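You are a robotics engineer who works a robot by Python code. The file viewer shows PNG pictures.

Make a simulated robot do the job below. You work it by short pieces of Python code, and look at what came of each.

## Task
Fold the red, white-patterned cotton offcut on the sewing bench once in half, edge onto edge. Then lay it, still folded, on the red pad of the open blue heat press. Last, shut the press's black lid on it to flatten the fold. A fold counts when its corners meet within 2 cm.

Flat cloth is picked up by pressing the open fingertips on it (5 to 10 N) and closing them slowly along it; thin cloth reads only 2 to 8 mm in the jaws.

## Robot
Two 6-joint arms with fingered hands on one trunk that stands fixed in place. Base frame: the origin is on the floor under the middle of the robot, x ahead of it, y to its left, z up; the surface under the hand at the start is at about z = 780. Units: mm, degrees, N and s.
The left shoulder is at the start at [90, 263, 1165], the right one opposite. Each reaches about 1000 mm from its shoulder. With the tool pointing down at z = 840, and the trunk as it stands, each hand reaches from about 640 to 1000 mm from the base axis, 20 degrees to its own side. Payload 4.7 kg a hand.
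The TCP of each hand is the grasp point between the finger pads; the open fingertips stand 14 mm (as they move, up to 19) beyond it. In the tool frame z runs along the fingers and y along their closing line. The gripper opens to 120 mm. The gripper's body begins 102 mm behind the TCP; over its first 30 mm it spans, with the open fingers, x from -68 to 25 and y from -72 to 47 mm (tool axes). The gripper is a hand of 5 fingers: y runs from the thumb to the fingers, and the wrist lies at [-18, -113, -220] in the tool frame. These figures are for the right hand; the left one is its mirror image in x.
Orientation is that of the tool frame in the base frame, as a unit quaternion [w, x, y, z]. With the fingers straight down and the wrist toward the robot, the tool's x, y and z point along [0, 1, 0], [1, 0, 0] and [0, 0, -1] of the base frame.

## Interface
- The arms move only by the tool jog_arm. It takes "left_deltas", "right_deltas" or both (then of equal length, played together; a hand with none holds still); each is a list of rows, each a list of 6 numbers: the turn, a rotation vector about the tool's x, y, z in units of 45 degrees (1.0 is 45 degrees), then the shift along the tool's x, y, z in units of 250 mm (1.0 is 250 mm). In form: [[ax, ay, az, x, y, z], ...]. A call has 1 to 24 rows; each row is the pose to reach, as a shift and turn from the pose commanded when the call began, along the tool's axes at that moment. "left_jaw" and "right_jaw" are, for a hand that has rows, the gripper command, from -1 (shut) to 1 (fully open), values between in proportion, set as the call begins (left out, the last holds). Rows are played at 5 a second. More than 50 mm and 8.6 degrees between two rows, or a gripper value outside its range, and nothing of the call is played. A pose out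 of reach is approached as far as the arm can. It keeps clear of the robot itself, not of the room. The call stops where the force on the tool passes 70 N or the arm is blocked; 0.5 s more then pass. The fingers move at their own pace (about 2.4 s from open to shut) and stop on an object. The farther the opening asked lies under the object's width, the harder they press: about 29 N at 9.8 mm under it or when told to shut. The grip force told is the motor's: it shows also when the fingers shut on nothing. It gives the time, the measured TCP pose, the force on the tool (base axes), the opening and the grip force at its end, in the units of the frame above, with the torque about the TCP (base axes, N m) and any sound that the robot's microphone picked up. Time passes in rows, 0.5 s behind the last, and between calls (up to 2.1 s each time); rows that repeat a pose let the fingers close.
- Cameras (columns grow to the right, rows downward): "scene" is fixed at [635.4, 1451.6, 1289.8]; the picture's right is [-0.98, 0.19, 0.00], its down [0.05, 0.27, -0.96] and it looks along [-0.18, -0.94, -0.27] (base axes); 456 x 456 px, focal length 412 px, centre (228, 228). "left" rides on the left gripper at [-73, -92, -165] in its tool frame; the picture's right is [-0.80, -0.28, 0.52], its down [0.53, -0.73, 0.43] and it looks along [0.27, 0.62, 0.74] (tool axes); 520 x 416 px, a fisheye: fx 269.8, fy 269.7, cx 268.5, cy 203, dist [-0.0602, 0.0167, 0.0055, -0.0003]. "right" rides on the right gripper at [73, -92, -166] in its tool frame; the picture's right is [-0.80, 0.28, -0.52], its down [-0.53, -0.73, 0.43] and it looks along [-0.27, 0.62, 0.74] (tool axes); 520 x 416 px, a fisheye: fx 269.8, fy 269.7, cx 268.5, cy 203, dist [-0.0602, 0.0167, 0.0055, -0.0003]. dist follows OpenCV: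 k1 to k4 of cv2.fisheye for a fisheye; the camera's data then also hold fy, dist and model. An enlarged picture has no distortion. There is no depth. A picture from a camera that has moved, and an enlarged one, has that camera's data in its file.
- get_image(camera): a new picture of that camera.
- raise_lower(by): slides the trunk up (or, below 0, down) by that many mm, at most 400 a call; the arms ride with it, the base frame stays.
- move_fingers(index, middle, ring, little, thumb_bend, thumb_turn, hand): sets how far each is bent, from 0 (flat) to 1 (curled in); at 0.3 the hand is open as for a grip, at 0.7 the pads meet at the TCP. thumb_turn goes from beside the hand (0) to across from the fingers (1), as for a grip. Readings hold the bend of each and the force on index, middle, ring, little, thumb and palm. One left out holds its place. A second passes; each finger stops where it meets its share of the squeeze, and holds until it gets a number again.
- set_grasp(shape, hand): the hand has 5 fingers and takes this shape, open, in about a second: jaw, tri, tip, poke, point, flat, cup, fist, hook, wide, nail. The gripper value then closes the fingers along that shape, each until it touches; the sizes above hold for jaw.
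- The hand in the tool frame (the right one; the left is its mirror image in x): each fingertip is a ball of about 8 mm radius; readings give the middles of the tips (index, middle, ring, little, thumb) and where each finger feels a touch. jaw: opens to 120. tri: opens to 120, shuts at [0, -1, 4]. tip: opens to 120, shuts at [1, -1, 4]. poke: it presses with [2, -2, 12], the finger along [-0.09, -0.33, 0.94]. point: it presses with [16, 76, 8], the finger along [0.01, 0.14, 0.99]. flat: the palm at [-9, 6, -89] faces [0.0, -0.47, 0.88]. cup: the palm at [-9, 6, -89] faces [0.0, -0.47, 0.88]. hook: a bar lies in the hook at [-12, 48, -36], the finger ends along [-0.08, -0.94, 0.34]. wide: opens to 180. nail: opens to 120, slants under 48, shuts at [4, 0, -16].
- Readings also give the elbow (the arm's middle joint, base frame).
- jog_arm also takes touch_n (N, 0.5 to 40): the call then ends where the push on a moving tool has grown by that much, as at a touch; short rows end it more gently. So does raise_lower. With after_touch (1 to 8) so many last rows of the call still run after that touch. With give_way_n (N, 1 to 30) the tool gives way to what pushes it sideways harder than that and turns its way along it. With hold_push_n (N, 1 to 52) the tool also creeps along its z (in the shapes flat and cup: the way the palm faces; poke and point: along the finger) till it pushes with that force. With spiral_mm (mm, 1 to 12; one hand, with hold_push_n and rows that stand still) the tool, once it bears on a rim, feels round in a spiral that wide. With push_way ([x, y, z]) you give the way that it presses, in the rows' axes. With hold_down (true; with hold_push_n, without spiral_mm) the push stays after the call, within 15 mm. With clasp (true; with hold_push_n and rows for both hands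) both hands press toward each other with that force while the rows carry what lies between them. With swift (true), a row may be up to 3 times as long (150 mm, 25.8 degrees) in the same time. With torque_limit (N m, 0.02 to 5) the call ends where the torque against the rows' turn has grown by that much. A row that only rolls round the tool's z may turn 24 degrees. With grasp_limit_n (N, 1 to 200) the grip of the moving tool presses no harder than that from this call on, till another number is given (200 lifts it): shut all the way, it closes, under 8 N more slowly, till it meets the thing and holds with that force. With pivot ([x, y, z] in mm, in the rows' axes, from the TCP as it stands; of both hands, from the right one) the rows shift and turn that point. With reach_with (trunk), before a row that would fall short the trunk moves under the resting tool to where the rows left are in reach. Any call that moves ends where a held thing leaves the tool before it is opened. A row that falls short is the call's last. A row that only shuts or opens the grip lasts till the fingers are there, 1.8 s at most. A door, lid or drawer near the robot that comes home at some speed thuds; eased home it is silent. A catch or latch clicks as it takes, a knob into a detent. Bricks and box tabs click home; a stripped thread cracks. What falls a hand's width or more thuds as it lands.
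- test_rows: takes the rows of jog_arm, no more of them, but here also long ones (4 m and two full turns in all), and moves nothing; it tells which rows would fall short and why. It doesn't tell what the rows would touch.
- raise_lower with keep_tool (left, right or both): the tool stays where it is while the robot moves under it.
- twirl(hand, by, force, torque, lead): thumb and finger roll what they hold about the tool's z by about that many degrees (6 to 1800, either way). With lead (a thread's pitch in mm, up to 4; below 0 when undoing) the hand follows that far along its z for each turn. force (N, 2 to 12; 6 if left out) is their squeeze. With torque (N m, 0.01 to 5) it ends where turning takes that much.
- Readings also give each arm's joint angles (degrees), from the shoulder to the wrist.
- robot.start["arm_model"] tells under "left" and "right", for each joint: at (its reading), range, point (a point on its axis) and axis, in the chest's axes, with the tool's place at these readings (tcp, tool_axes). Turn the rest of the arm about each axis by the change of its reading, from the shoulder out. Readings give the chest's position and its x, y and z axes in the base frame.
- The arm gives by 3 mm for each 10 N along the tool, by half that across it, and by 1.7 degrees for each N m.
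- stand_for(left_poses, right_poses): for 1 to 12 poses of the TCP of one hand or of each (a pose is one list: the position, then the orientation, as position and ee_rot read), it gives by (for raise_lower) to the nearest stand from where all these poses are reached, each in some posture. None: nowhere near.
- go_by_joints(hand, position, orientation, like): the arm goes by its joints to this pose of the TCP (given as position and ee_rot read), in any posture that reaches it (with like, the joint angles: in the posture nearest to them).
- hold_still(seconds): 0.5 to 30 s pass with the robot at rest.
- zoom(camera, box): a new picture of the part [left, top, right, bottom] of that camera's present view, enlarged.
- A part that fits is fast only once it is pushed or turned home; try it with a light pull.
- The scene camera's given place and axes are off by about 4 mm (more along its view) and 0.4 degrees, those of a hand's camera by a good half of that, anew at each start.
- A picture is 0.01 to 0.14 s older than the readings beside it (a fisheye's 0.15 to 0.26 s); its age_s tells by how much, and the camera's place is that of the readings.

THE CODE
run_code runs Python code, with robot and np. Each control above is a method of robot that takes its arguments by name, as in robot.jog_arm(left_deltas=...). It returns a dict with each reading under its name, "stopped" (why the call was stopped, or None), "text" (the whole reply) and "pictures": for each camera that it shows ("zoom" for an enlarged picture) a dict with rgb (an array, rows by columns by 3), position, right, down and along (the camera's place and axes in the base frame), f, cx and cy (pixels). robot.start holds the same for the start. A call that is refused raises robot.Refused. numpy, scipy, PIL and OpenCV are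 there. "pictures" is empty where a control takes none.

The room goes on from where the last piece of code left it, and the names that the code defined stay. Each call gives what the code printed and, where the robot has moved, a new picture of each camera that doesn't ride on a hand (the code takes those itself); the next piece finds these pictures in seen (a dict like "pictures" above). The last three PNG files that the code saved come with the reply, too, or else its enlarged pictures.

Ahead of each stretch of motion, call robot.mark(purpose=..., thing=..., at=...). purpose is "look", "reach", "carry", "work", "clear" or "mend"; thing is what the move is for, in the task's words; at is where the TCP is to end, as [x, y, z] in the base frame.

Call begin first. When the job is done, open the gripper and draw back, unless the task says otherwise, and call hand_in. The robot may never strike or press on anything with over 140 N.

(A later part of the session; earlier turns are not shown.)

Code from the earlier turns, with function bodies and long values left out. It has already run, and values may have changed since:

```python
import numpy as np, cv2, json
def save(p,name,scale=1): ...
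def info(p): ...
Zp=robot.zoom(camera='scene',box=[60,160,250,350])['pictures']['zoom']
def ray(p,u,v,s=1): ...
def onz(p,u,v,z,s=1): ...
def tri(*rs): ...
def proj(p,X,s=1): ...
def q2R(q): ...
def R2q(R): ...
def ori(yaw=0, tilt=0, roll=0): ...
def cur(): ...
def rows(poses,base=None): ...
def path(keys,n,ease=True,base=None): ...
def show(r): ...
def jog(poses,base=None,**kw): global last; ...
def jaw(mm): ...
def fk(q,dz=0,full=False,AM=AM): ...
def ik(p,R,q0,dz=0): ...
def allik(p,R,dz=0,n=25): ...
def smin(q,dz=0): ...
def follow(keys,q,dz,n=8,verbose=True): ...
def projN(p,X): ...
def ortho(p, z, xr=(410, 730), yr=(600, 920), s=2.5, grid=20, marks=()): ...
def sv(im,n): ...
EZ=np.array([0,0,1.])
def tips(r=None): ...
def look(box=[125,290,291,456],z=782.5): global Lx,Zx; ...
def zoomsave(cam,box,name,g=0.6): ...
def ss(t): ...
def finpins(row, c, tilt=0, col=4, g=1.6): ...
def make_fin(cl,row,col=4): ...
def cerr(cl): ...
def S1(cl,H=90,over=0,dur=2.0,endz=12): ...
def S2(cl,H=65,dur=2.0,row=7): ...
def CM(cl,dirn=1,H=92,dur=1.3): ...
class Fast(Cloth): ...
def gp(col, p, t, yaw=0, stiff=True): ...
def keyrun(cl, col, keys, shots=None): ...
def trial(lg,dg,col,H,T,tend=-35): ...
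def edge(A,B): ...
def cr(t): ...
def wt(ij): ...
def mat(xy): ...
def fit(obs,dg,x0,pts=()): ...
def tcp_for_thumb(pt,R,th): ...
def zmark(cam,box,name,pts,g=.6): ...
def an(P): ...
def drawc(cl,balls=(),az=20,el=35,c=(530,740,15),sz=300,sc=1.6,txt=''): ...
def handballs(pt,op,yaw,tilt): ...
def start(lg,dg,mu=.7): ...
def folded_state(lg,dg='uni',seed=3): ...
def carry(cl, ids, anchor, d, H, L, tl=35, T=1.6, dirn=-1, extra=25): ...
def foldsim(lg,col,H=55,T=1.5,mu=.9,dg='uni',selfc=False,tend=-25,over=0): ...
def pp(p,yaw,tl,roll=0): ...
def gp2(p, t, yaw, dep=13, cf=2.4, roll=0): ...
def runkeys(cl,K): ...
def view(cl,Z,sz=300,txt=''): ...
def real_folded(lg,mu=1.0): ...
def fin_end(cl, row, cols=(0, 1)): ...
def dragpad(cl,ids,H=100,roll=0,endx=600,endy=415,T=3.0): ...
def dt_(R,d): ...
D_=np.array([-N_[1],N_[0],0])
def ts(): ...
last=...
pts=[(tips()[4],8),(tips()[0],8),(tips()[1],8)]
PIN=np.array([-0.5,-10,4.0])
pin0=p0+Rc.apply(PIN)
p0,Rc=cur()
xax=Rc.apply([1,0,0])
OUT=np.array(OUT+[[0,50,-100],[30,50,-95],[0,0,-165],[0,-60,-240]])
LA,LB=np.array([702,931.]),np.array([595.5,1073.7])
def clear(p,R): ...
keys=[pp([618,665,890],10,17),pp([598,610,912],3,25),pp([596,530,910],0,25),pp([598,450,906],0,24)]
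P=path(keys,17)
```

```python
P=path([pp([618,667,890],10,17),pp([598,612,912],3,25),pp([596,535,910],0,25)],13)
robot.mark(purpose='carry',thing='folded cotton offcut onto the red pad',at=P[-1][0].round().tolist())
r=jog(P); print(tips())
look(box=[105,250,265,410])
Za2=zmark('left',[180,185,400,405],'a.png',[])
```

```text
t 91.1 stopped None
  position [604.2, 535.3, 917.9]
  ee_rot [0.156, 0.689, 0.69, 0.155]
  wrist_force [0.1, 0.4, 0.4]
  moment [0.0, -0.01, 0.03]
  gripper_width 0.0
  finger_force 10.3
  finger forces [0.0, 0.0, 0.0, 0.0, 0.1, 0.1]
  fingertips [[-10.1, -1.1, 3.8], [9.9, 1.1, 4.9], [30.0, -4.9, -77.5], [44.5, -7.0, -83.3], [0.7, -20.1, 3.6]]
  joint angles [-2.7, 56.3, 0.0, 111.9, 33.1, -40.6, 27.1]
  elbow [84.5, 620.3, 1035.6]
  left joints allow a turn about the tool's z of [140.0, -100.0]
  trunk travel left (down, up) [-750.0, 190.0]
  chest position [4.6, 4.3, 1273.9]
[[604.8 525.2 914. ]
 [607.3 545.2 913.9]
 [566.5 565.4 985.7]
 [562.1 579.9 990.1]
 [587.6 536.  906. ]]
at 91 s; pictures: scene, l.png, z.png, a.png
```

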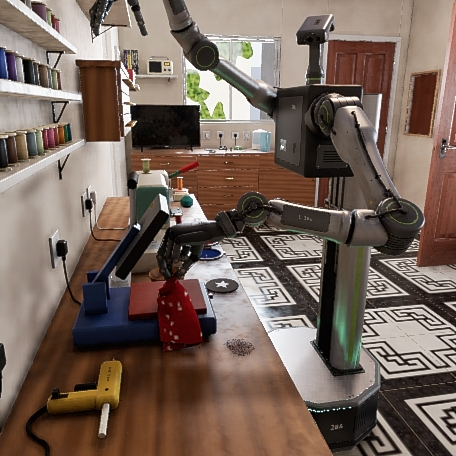

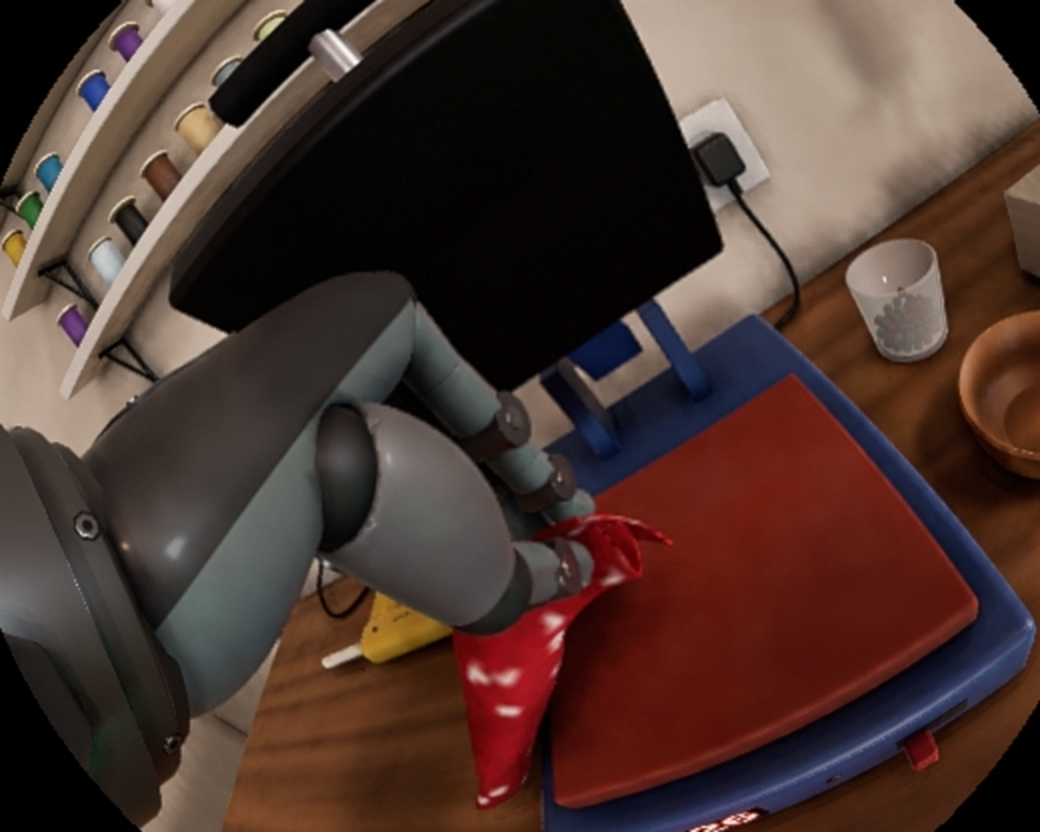

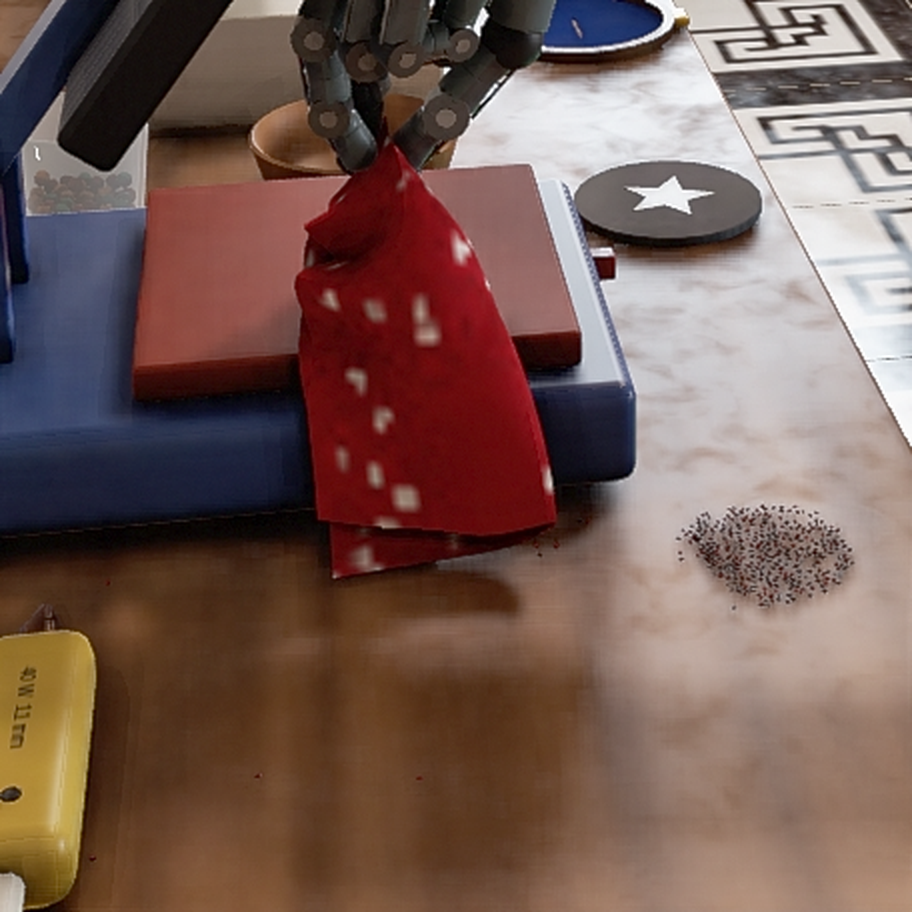

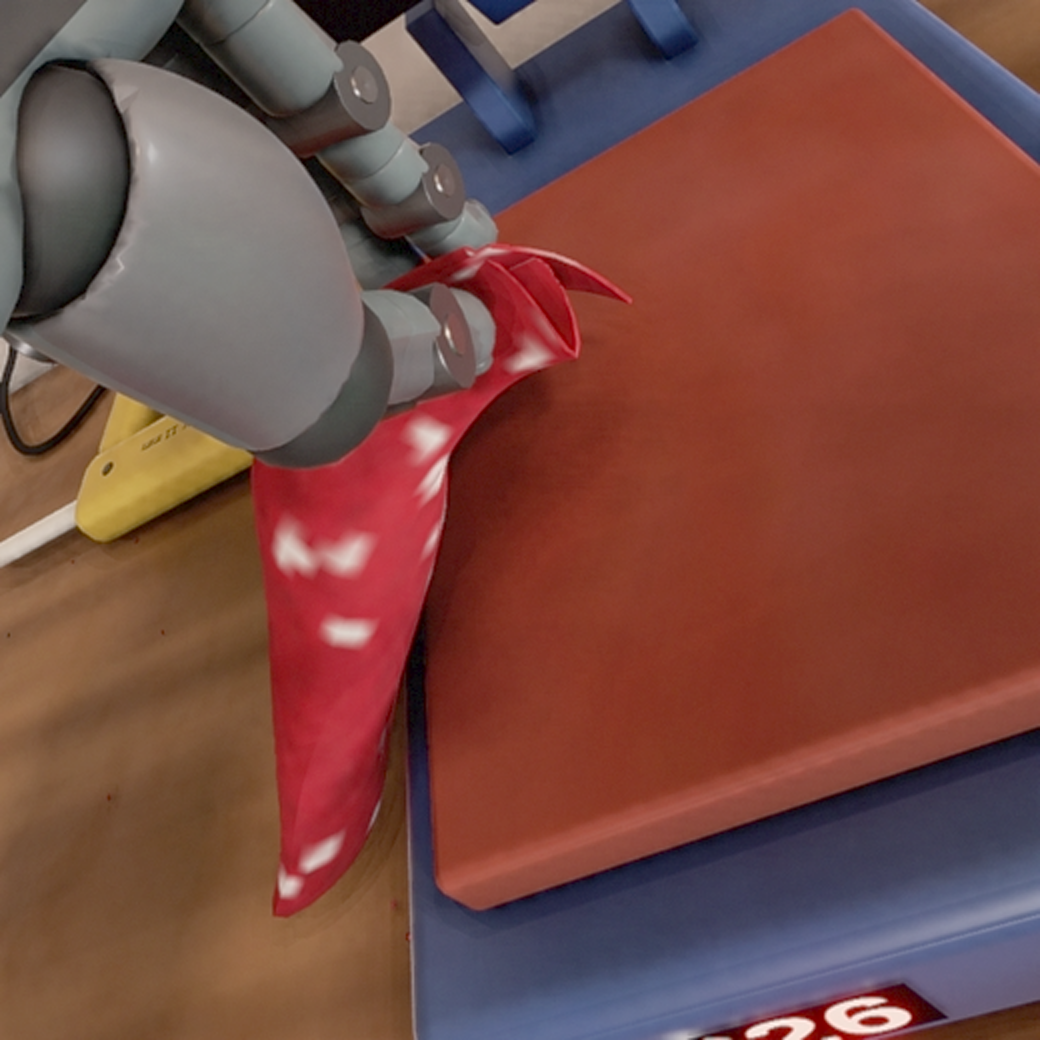

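```python
P=path([pp([599,480,904],0,23),pp([603,424,896],0,21)],10)
print([round(clear(*x)) for x in P])
robot.mark(purpose='carry',thing='folded cotton offcut onto the red pad',at=P[-1][0].round().tolist())
r=jog(P); print(tips())
look(box=[110,240,230,360])
Za2=zmark('left',[190,195,400,405],'a.png',[])
```

```text
[17, 17, 17, 16, 16, 15, 15, 15, 14, 14]
t 94.3 stopped None
  position [610.8, 425.6, 903.0]
  ee_rot [0.128, 0.697, 0.694, 0.128]
  wrist_force [-0.8, 0.8, 0.5]
  moment [0.02, -0.01, -0.02]
  gripper_width 0.0
  finger_force 9.8
  finger forces [0.0, 0.1, 0.0, 0.0, 0.0, 0.0]
  fingertips [[-10.1, -1.1, 3.8], [9.9, 1.1, 4.9], [30.0, -4.9, -77.5], [44.5, -7.0, -83.3], [0.7, -20.1, 3.6]]
  joint angles [4.5, 38.7, 0.0, 120.0, 23.7, -62.5, 21.6]
  elbow [137.6, 531.1, 944.9]
  left joints allow a turn about the tool's z of [130.0, -90.0]
  trunk travel left (down, up) [-750.0, 190.0]
  chest position [5.0, 4.2, 1273.7]
[[611.1 415.5 899. ]
 [613.6 435.5 898.8]
 [578.8 455.7 973.7]
 [574.8 470.2 978.4]
 [593.3 426.4 892.5]]
at 96 s; pictures: scene, l.png, z.png, a.png
```

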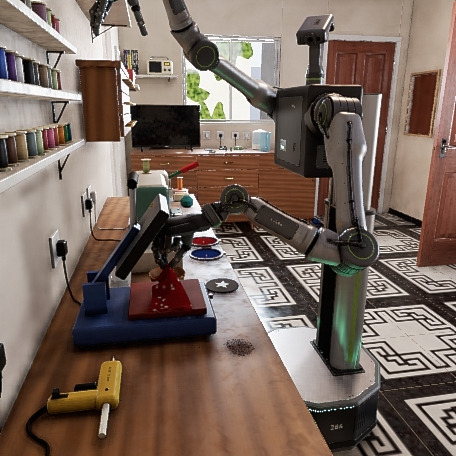

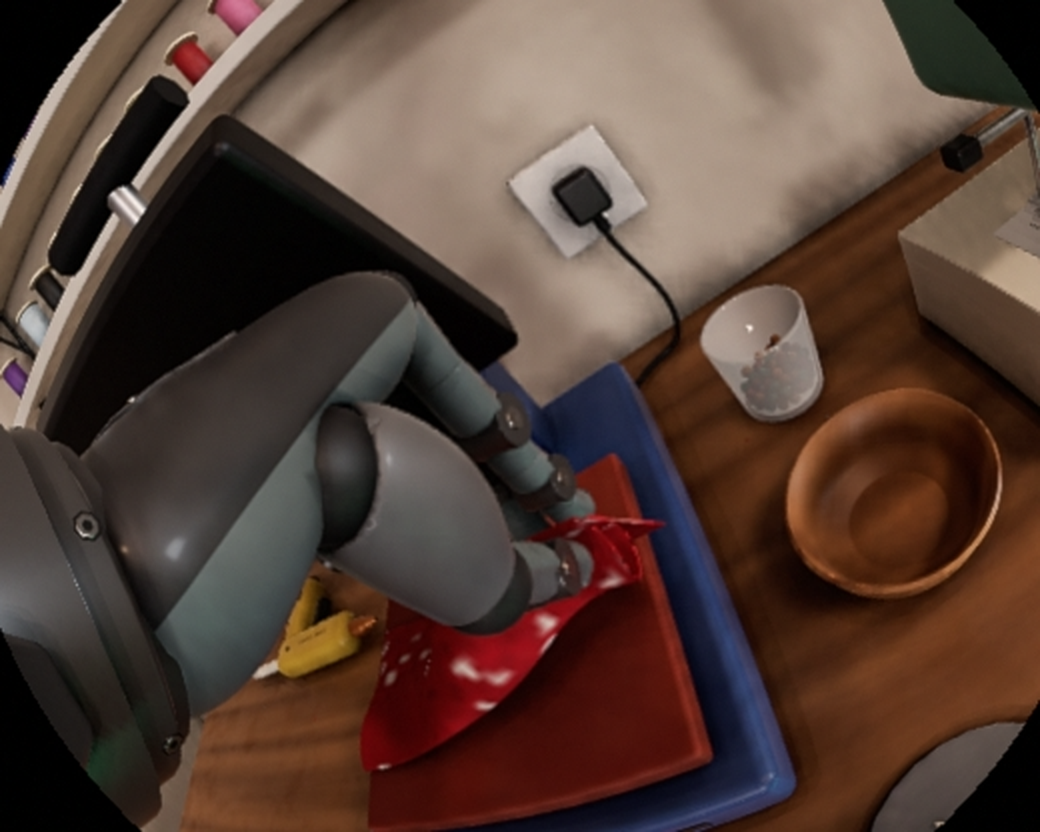

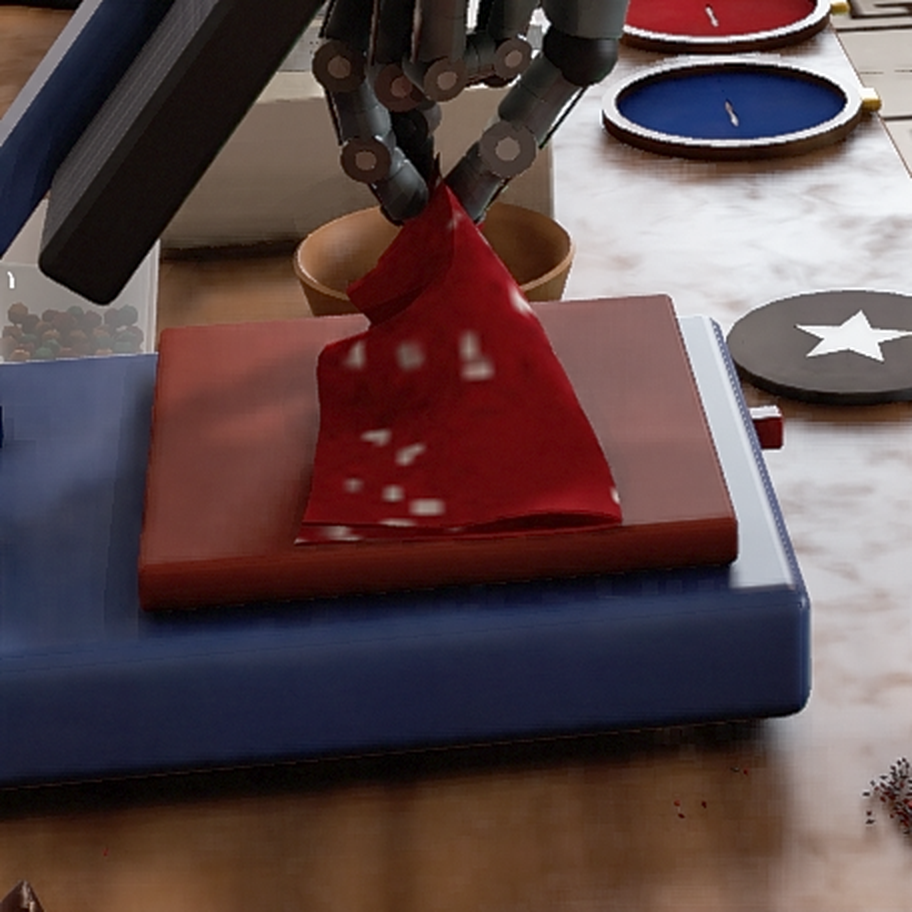

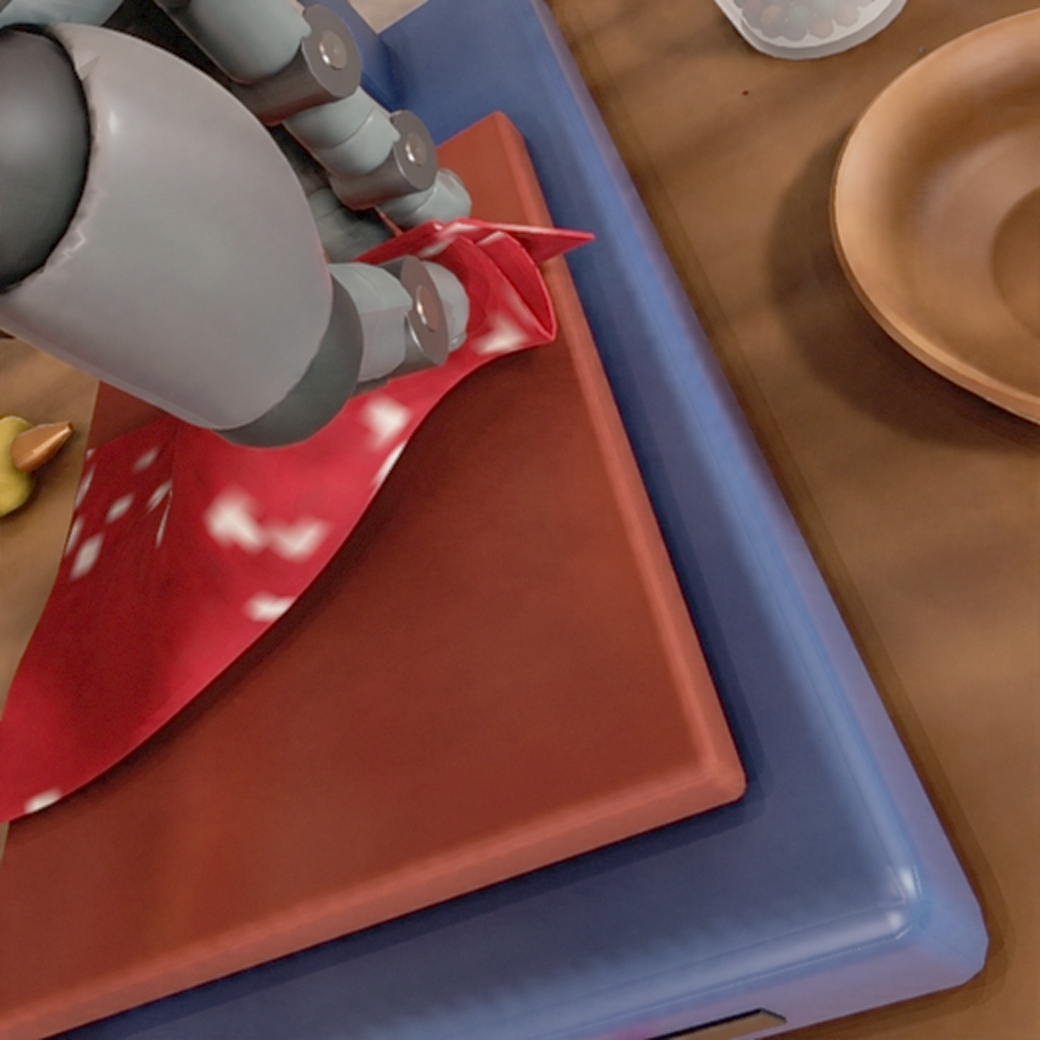

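```python
P=[pp(p,0,t) for p,t in [([602.5,423,889],20),([601,422,881],19),([599,421,874],17),([597.5,420.5,868],14),([597,420,864],11),([597,420,861.5],9),([597,420,859.5],8),([597,420,858],8)]]
print([round(clear(*x)) for x in P])
robot.mark(purpose='carry',thing='folded cotton offcut onto the red pad',at=P[-1][0].round().tolist())
r=jog(P,touch_n=2.5); print(tips())
look(box=[110,240,230,360])
Za2=zmark('left',[190,185,400,395],'a.png',[])
```

```text
[17, 22, 25, 26, 25, 24, 24, 25]
t 98.8 stopped stopped in row 8 (left hand): the force on the tool changed by as much as was asked; the commanded pose now lies on the row's line, as far along as the tool got
  position [607.1, 418.9, 864.5]
  ee_rot [0.049, 0.704, 0.706, 0.05]
  wrist_force [0.6, 0.2, 1.1]
  moment [0.01, 0.01, 0.03]
  gripper_width 0.0
  finger_force 10.3
  finger forces [0.0, 0.1, 0.0, 0.0, 0.1, 0.0]
  fingertips [[-10.1, -1.1, 3.8], [9.9, 0.2, 5.5], [30.0, -4.9, -77.5], [44.5, -7.0, -83.3], [0.7, -20.1, 3.6]]
  joint angles [9.2, 35.5, 0.0, 115.0, 26.9, -75.4, 17.4]
  elbow [167.6, 510.3, 934.1]
  left joints allow a turn about the tool's z of [110.0, -80.0]
  trunk travel left (down, up) [-750.0, 190.0]
  chest position [5.1, 4.0, 1273.7]
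  stopped in row 8 (left hand) the force on the tool changed by as much as was asked; the commanded pose now lies on the row's line, as far along as the tool got
[[606.6 408.8 860.6]
 [608.  428.8 859.1]
 [591.3 448.8 940.6]
 [588.4 463.2 946.1]
 [587.7 419.6 858.1]]
at 99 s; pictures: scene, l.png, z.png, a.png
```

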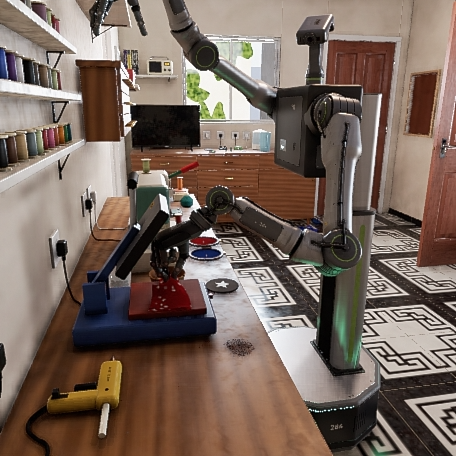

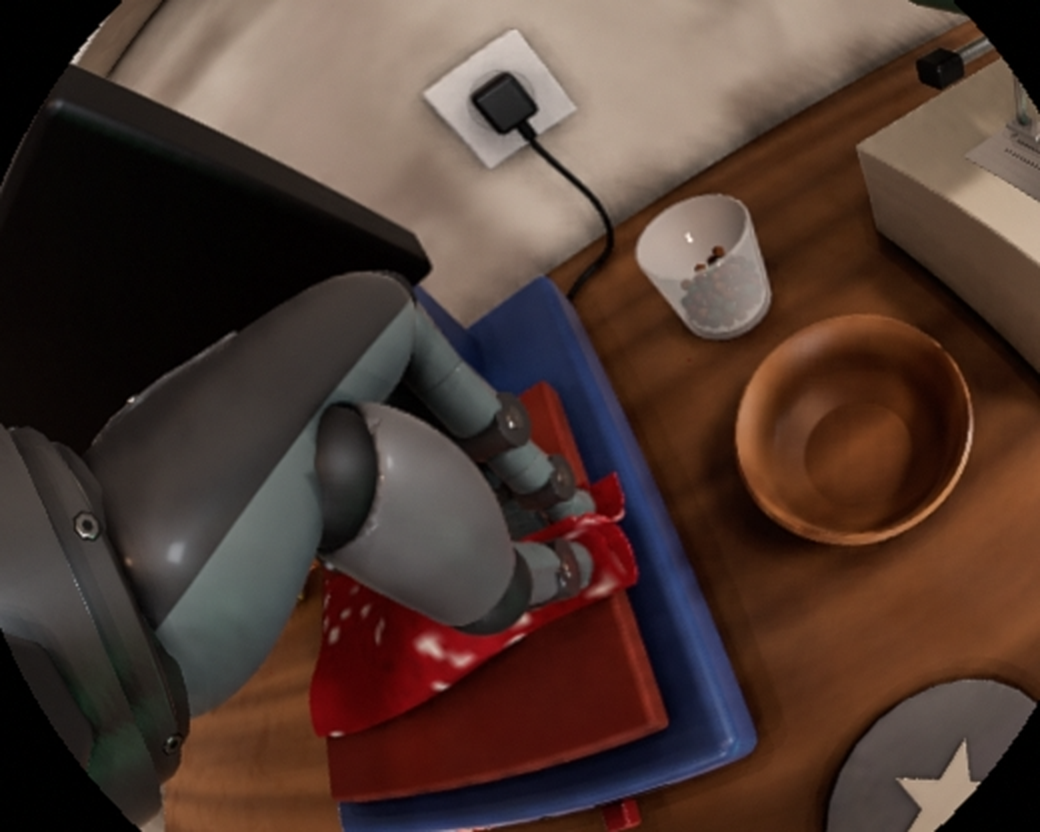

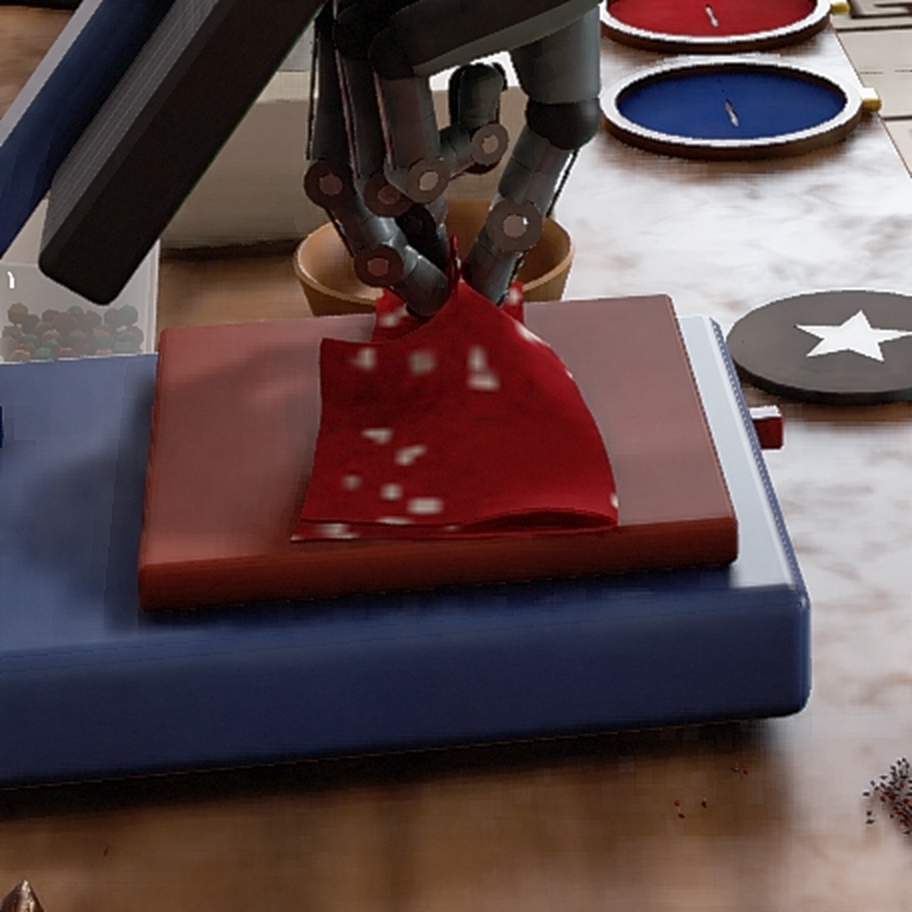

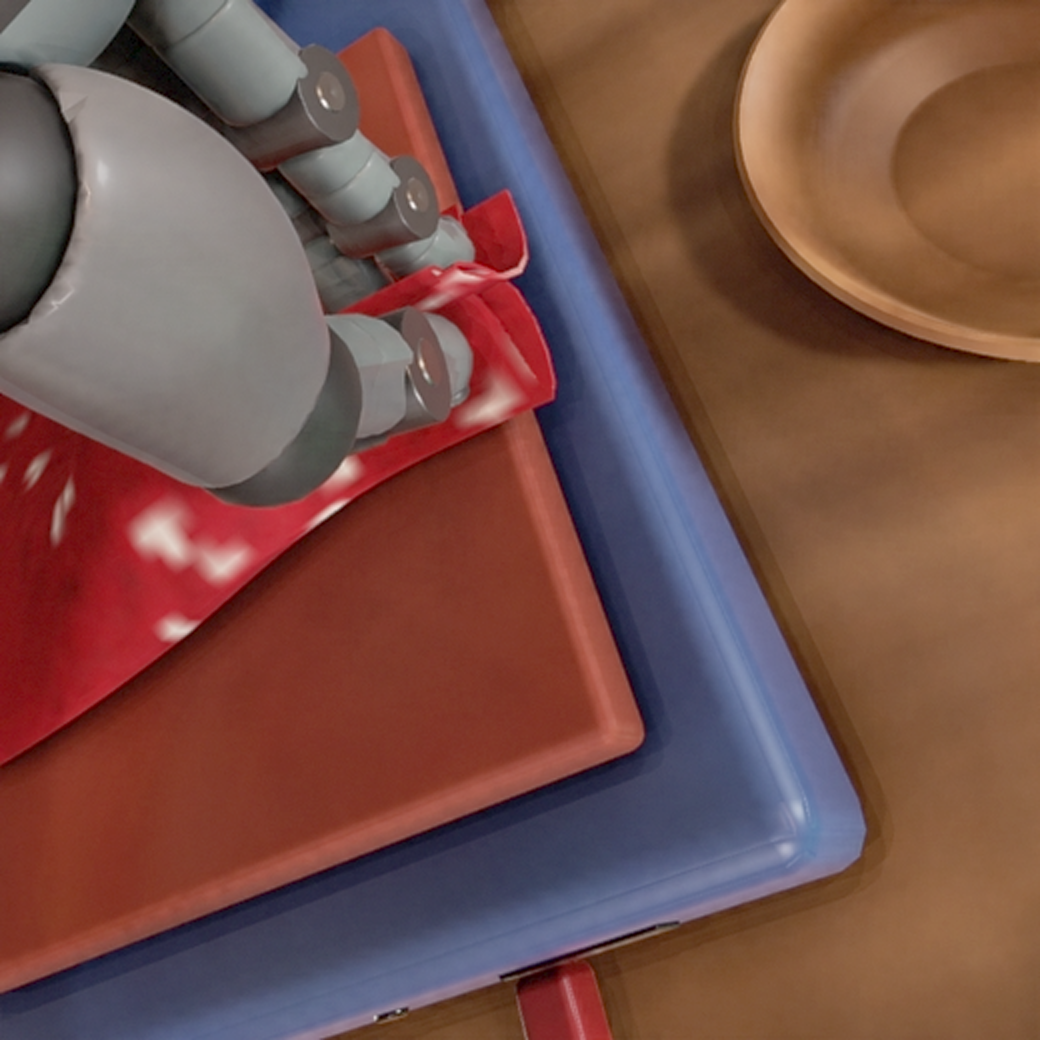

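```python
print('tail',onz(Zx,290,541,849,2).round(),onz(Zx,620,527,849,2).round(),'head',onz(Za2,510,190,849,2).round(),onz(Za2,555,398,849,2).round())
p0,Rc=cur(); pin=p0+Rc.apply(PIN)
robot.mark(purpose='work',thing='smooth the folded cotton offcut on the red pad',at=p0.round().tolist())
r=jog([pp(pin,0,5),pp(pin,0,2.5),pp(pin,0,2.5)],hold_push_n=5); print(tips())
r=robot.jog_arm(left_deltas=[[0]*6]*5,hold_push_n=5,left_jaw=jaw(48)); last=r; show(r); print(tips())
look(box=[110,240,230,360])
Za2=zmark('left',[190,165,400,375],'a.png',[])
```

```text
tail [652. 580. 849.] [554. 590. 849.] head [617. 392. 849.] [570. 399. 849.]
t 99.9 stopped None
  position [607.5, 420.6, 863.6]
  ee_rot [0.015, 0.706, 0.708, 0.015]
  wrist_force [0.9, 0.5, 3.9]
  moment [0.03, 0.04, -0.02]
  gripper_width 0.0
  finger_force 10.2
  finger forces [0.1, 0.0, 0.0, 0.0, 0.1, 0.1]
  fingertips [[-10.1, -1.1, 3.8], [9.9, 0.2, 5.5], [30.0, -4.9, -77.5], [44.5, -7.0, -83.3], [0.7, -20.1, 3.6]]
  joint angles [12.3, 35.4, 0.0, 112.7, 29.0, -81.8, 16.5]
  elbow [194.5, 509.1, 941.1]
  left joints allow a turn about the tool's z of [110.0, -70.0]
  trunk travel left (down, up) [-750.0, 190.0]
  chest position [5.0, 3.9, 1273.8]
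[[606.6 410.5 859.8]
 [607.9 430.5 858.1]
 [599.2 450.6 940.8]
 [596.8 465.1 946.5]
 [587.6 421.2 859.2]]
t 102.2 stopped None
  position [607.9, 420.0, 862.8]
  ee_rot [0.014, 0.706, 0.708, 0.015]
  wrist_force [1.0, 0.2, 3.8]
  moment [0.01, 0.08, 0.01]
  gripper_width 40.9
  finger_force 1.7
  finger forces [0.2, 0.0, 0.1, 0.1, 0.0, 0.1]
  fingertips [[-9.6, 26.7, 4.4], [11.1, 29.1, 3.1], [29.4, -7.1, -73.3], [43.6, -8.2, -79.4], [0.5, -25.1, 3.1]]
  joint angles [12.3, 35.2, 0.0, 112.4, 28.9, -81.6, 16.3]
  elbow [192.3, 509.2, 939.5]
  left joints allow a turn about the tool's z of [110.0, -70.0]
  trunk travel left (down, up) [-750.0, 190.0]
  chest position [4.9, 3.7, 1273.8]
[[634.8 410.5 859.5]
 [637.1 431.2 860.9]
 [597.7 449.3 935.8]
 [596.3 463.5 941.9]
 [582.9 420.4 858.7]]
at 102 s; pictures: scene, l.png, z.png, a.png
```

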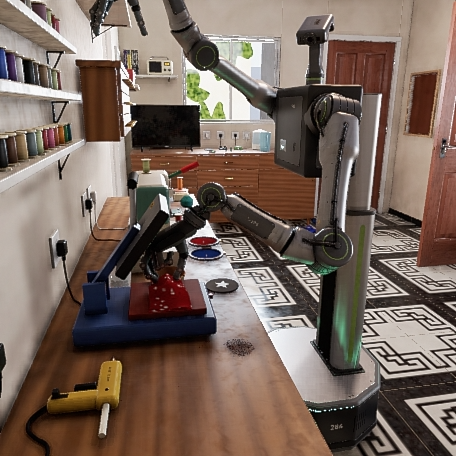

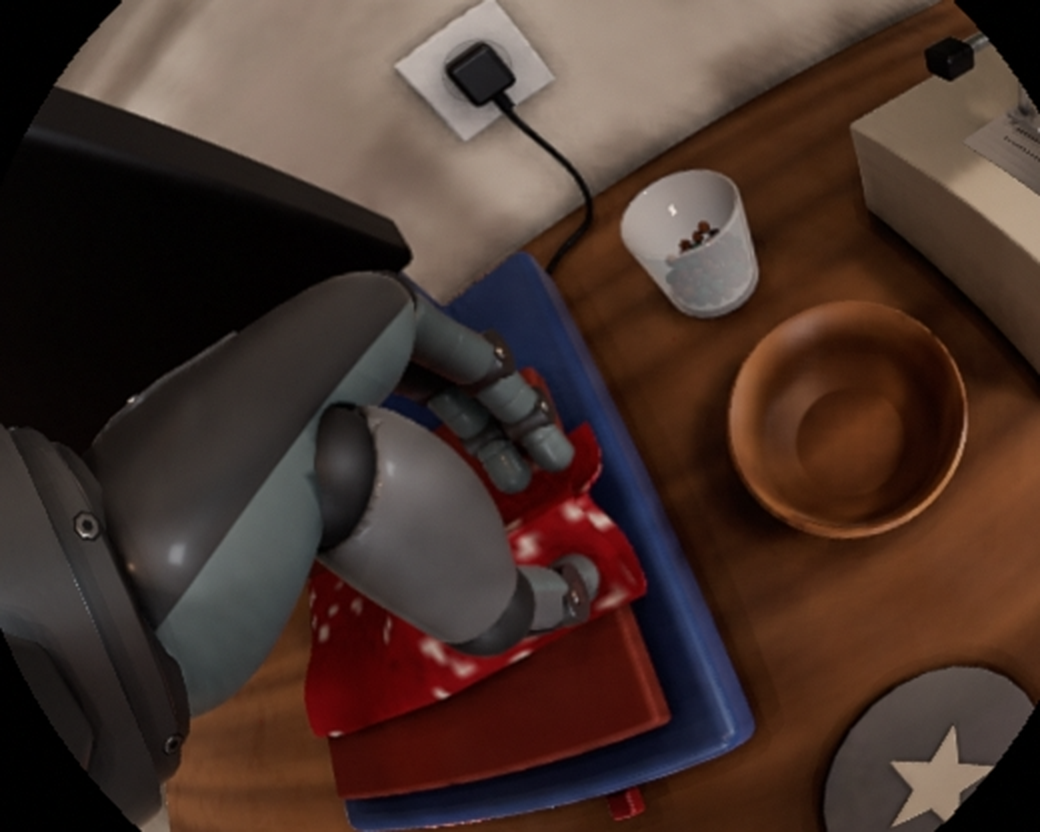

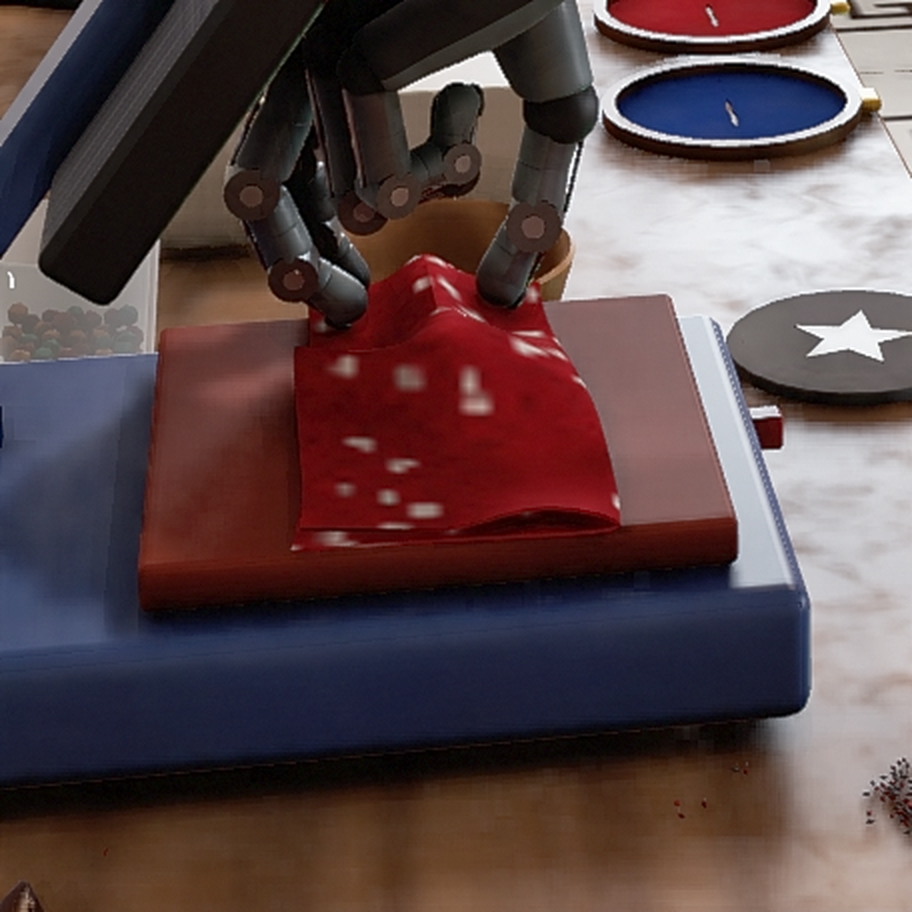

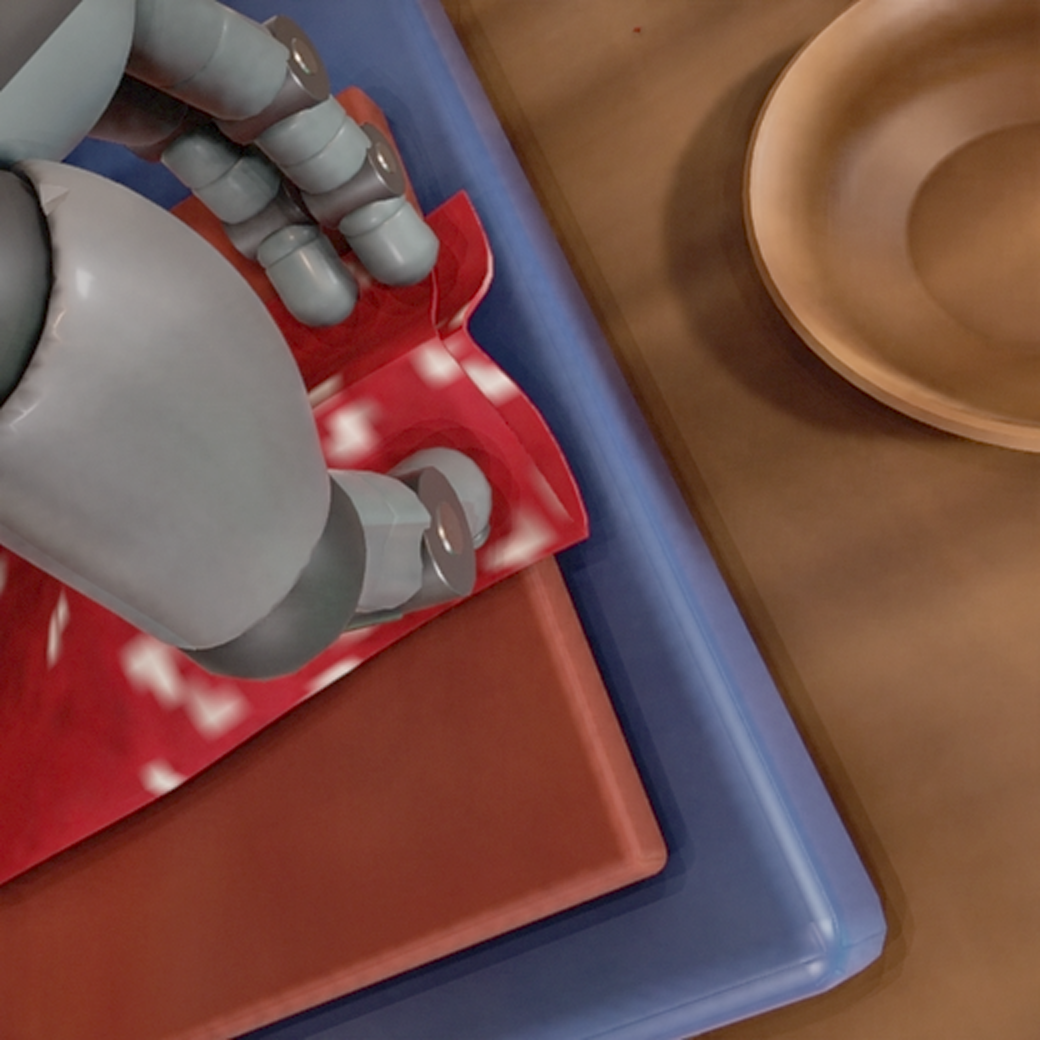

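```python
r=robot.jog_arm(left_deltas=[[0]*6]*5,hold_push_n=5,left_jaw=jaw(70)); last=r; show(r); print(tips())
look(box=[110,240,230,360])
Za2=zmark('left',[190,165,400,375],'a.png',[])
```

```text
t 104.4 stopped None
  position [607.7, 419.5, 862.8]
  ee_rot [0.013, 0.706, 0.708, 0.012]
  wrist_force [-1.3, 0.9, 7.0]
  moment [0.04, 0.33, -0.02]
  gripper_width 71.5
  finger_force 0.1
  finger forces [0.0, 0.0, 0.1, 0.0, 0.0, 0.1]
  fingertips [[-9.7, 43.0, 4.5], [9.8, 42.8, 5.4], [29.0, -7.6, -65.9], [43.5, -10.0, -73.6], [-0.5, -46.0, 3.9]]
  joint angles [12.6, 35.3, 0.0, 112.3, 29.1, -82.1, 16.2]
  elbow [194.2, 508.9, 940.9]
  left joints allow a turn about the tool's z of [110.0, -70.0]
  trunk travel left (down, up) [-750.0, 190.0]
  chest position [5.0, 2.9, 1272.2]
[[650.9 409.9 859.8]
 [650.6 429.4 858.9]
 [597.7 448.6 928.3]
 [595.  463.1 935.9]
 [561.9 418.9 857.3]]
at 104 s; pictures: scene, l.png, z.png, a.png
```

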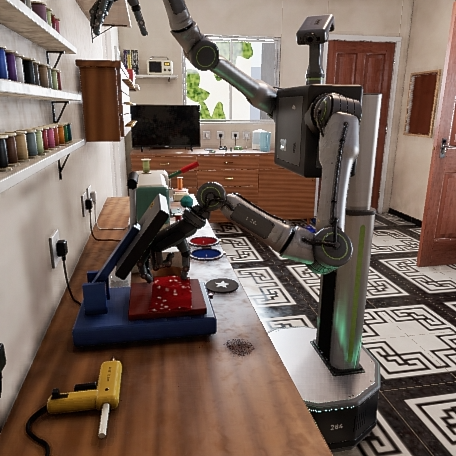

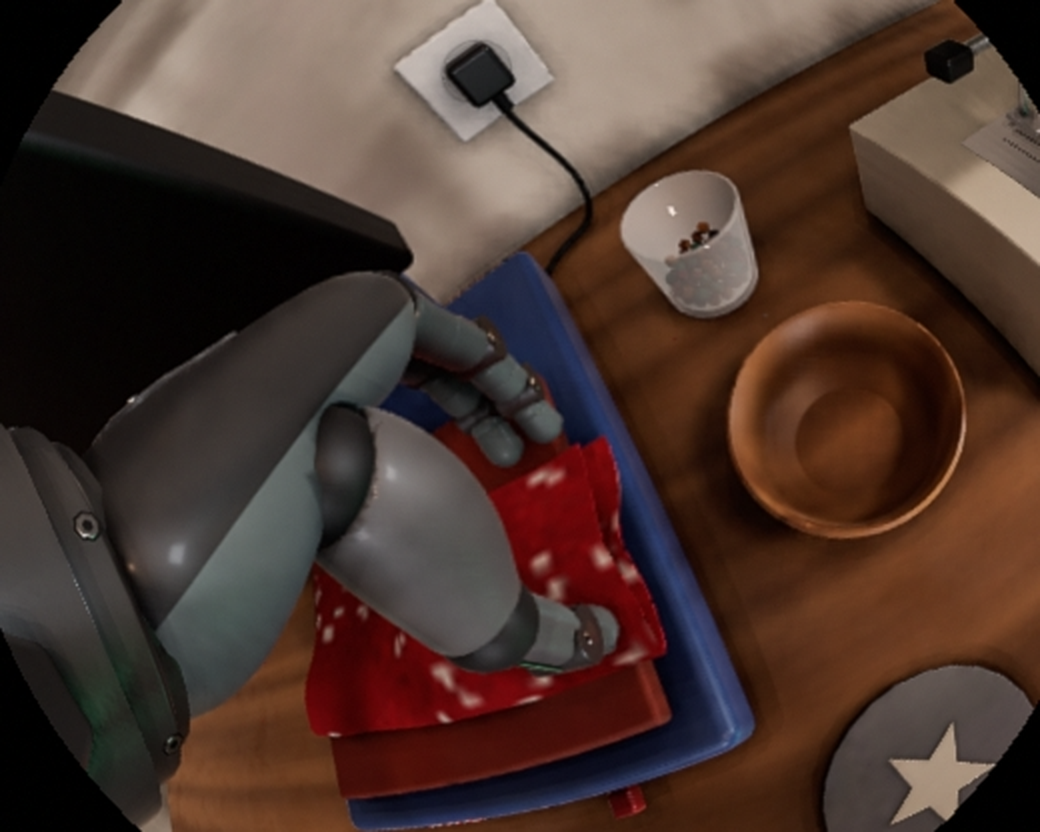

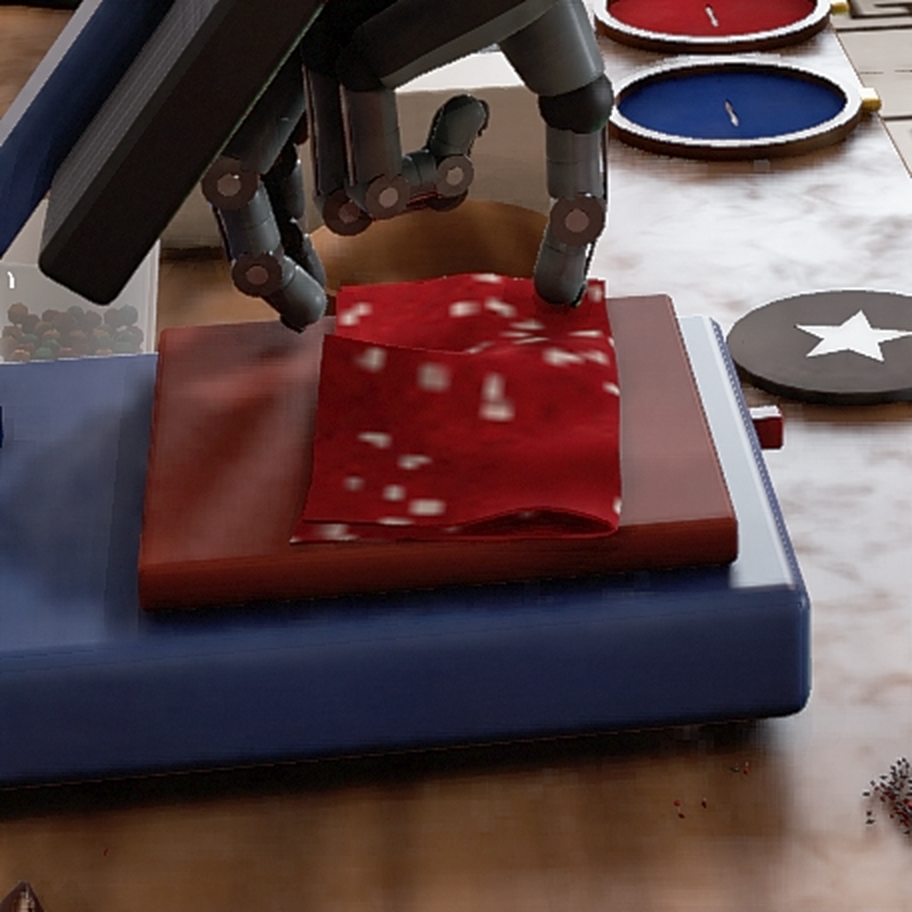

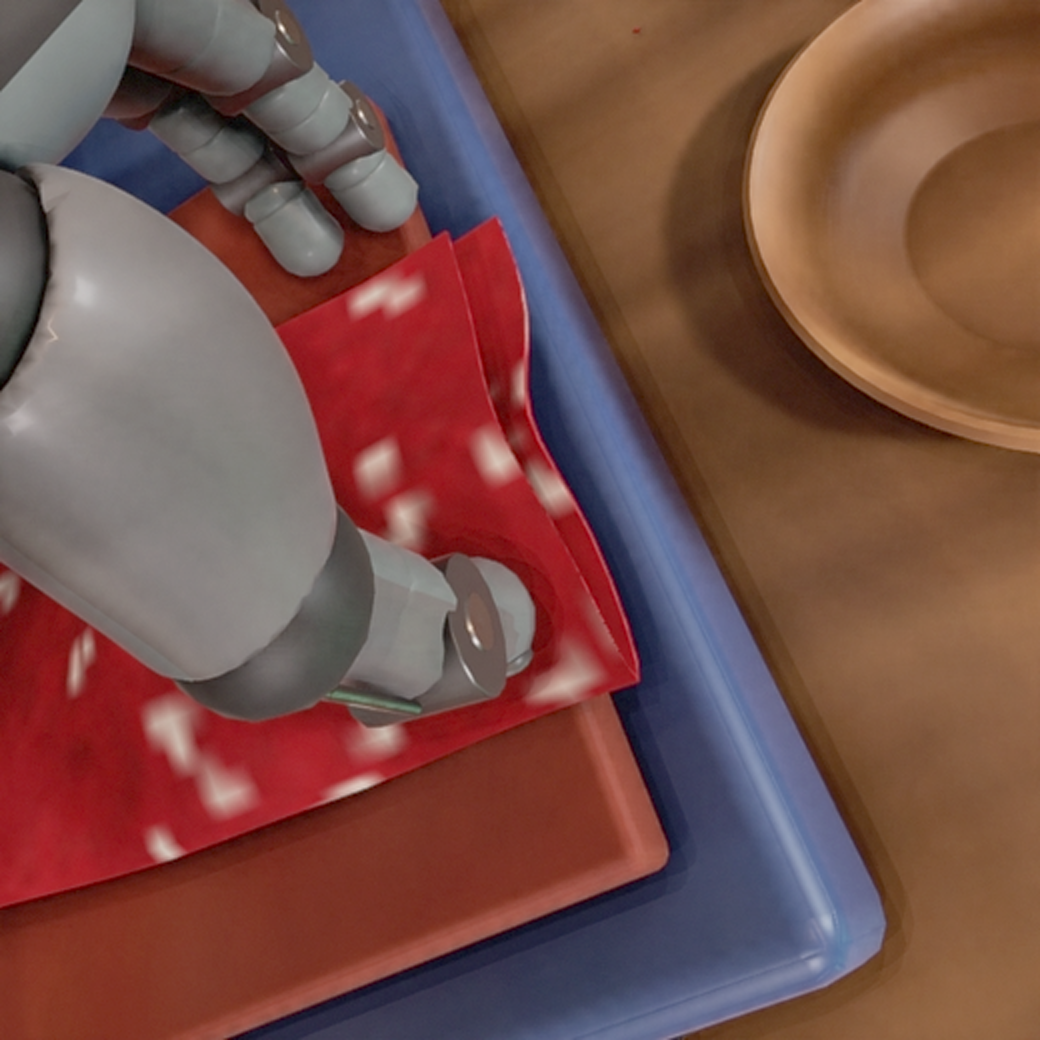

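```python
print('post',[(lambda o,d:(o+d*(535-o[1])/d[1]).round(1))(*ray(Zp,u,v,2)) for u,v in [(107,593),(215,587),(118,744),(228,737)]])
OUT=np.array([[-18,43,-100],[-10,36,-112],[0,12,-133],[0,-16,-146],[0,0,-165],[0,-60,-240],[0,68,-45],[0,62,-10],[0,52,8],[30,43,-95]])
LT=np.array([613,1086.])
def clear2(p,R):
    Q=(p+R.apply(OUT))[:,[0,2]]; Q=np.vstack([Q,(Q[0]+Q[6])/2,(Q[6]+Q[7])/2,(p+R.apply([0,-50,12]))[[0,2]]]); poly=np.array([LA,LB,LT,[718,946]],np.float32)
    return min(-cv2.pointPolygonTest(poly,(float(a),float(b)),True) for a,b in Q)
keys=[([598,420,884],ori(0,5)),([545,428,912],ori(0,3)),([500,450,985],ori(0,-6)),([495,470,1080],ori(0,-12)),([545,478,1165],ori(0,-8)),([615,478,1195],ori(0,0))]
P=path(keys,22); print([round(clear2(*x)) for x in P])
follow([(str(i),*k) for i,k in enumerate(keys)]+[('grip',[670,478,1136],ori(0,0))],np.array(last['left_joint angles']),120,4)
print(robot.test_rows(left_deltas=rows(P))['text'][:200])
HG=np.array([782.,882]); HB=np.array([670,1138.])
def arc(a,y=478,t0=0,k=1.0,HG=HG,HB=HB):
    c,s=np.cos(np.radians(a)),np.sin(np.radians(a)); v=HB-HG; w=HG+np.array([c*v[0]-s*v[1],s*v[0]+c*v[1]]); R=ori(0,t0+k*a)
    return (np.array([w[0],y,w[1]])-R.apply([0,0,-2]),R)
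q,e=ik(*arc(0),[41,58,0,100,55,-98,19],120)
for k in (1,.75):
    follow([(str(a),*arc(a,k=k)) for a in (10,20,30,40,47,53)],q,120,3)
```

```text
post [array([796.6, 535. , 909.8]), array([747.2, 535. , 908.8]), array([798.8, 535. , 830.7]), array([747.3, 535. , 829.3])]
[21, 22, 30, 41, 45, 45, 44, 42, 37, 33, 26, 29, 35, 41, 48, 54, 61, 69, 81, 95, 108, 108]
  0       [ 11.  38.   0. 116.  30. -81.  19.] err 0.0 smin 127 elbow [184. 524. 949.]
  1       [  7.  46.   0. 125.  36. -84.  26.] err 0.0 smin 110 elbow [153. 570. 981.]
  2       [ 11.  62.   0. 129.  55. -91.  36.] err 0.0 smin 88 elbow [ 164.  640. 1085.]
  3       [ 21.  74.   0. 125.  73. -96.  39.] err 0.0 smin 74 elbow [ 193.  668. 1183.]
  4       [  35.   72.    0.  116.   74. -103.   35.] err 0.0 smin 75 elbow [ 249.  654. 1208.]
  5       [  42.   66.    0.  109.   65. -102.   29.] err 0.0 smin 88 elbow [ 300.  626. 1192.]
  grip    [  41.   56.    0.  102.   53. -100.   21.] err 0.0 smin 107 elbow [ 330.  587. 1137.]
every row is in reach
left fingertips at the last pose, as now bent (base frame): [[655.0, 469.0, 1188.0], [655.0, 489.0, 1188.0], [603.0, 508.0, 1258.0], [601.0, 522.0, 1266.0], [566.0, 479.0, 1188.0
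  10      [ 27.  65.   0. 116.  55. -83.  31.] err 0.0 smin 101 elbow [ 239.  639. 1137.]
  20      [ 10.  73.   0. 127.  45. -63.  43.] err 0.0 smin 82 elbow [ 148.  671. 1156.]
  30      [ -6.  73.   0. 132.  23. -49.  56.] err 0.0 smin 73 elbow [  78.  676. 1148.]
  40      [-16.  64.   0. 132.   0. -37.  63.] err 0.0 smin 72 elbow [  15.  649. 1088.]
  47      [-20.  55.   0. 129. -17. -27.  68.] err 0.0 smin 63 elbow [ -25.  611. 1037.]
  53      [-23.  47.   0. 124. -39. -18.  83.] err 0.0 smin 39 elbow [-51. 572. 998.]
  10      [ 29.  64.   0. 115.  56. -87.  30.] err 0.0 smin 103 elbow [ 250.  634. 1136.]
  20      [ 14.  71.   0. 125.  50. -70.  39.] err 0.0 smin 85 elbow [ 168.  666. 1152.]
  30      [ -1.  74.   0. 131.  36. -55.  50.] err 0.0 smin 75 elbow [ 100.  678. 1157.]
  40      [-12.  69.   0. 133.  17. -46.  56.] err 0.0 smin 75 elbow [  45.  666. 1120.]
  47      [-17.  62.   0. 132.   6. -38.  56.] err 0.0 smin 78 elbow [   6.  641. 1076.]
  53      [-20.  55.   0. 129.  -3. -31.  56.] err 0.0 smin 79 elbow [ -23.  612. 1037.]
at 104 s; pictures: scene
```

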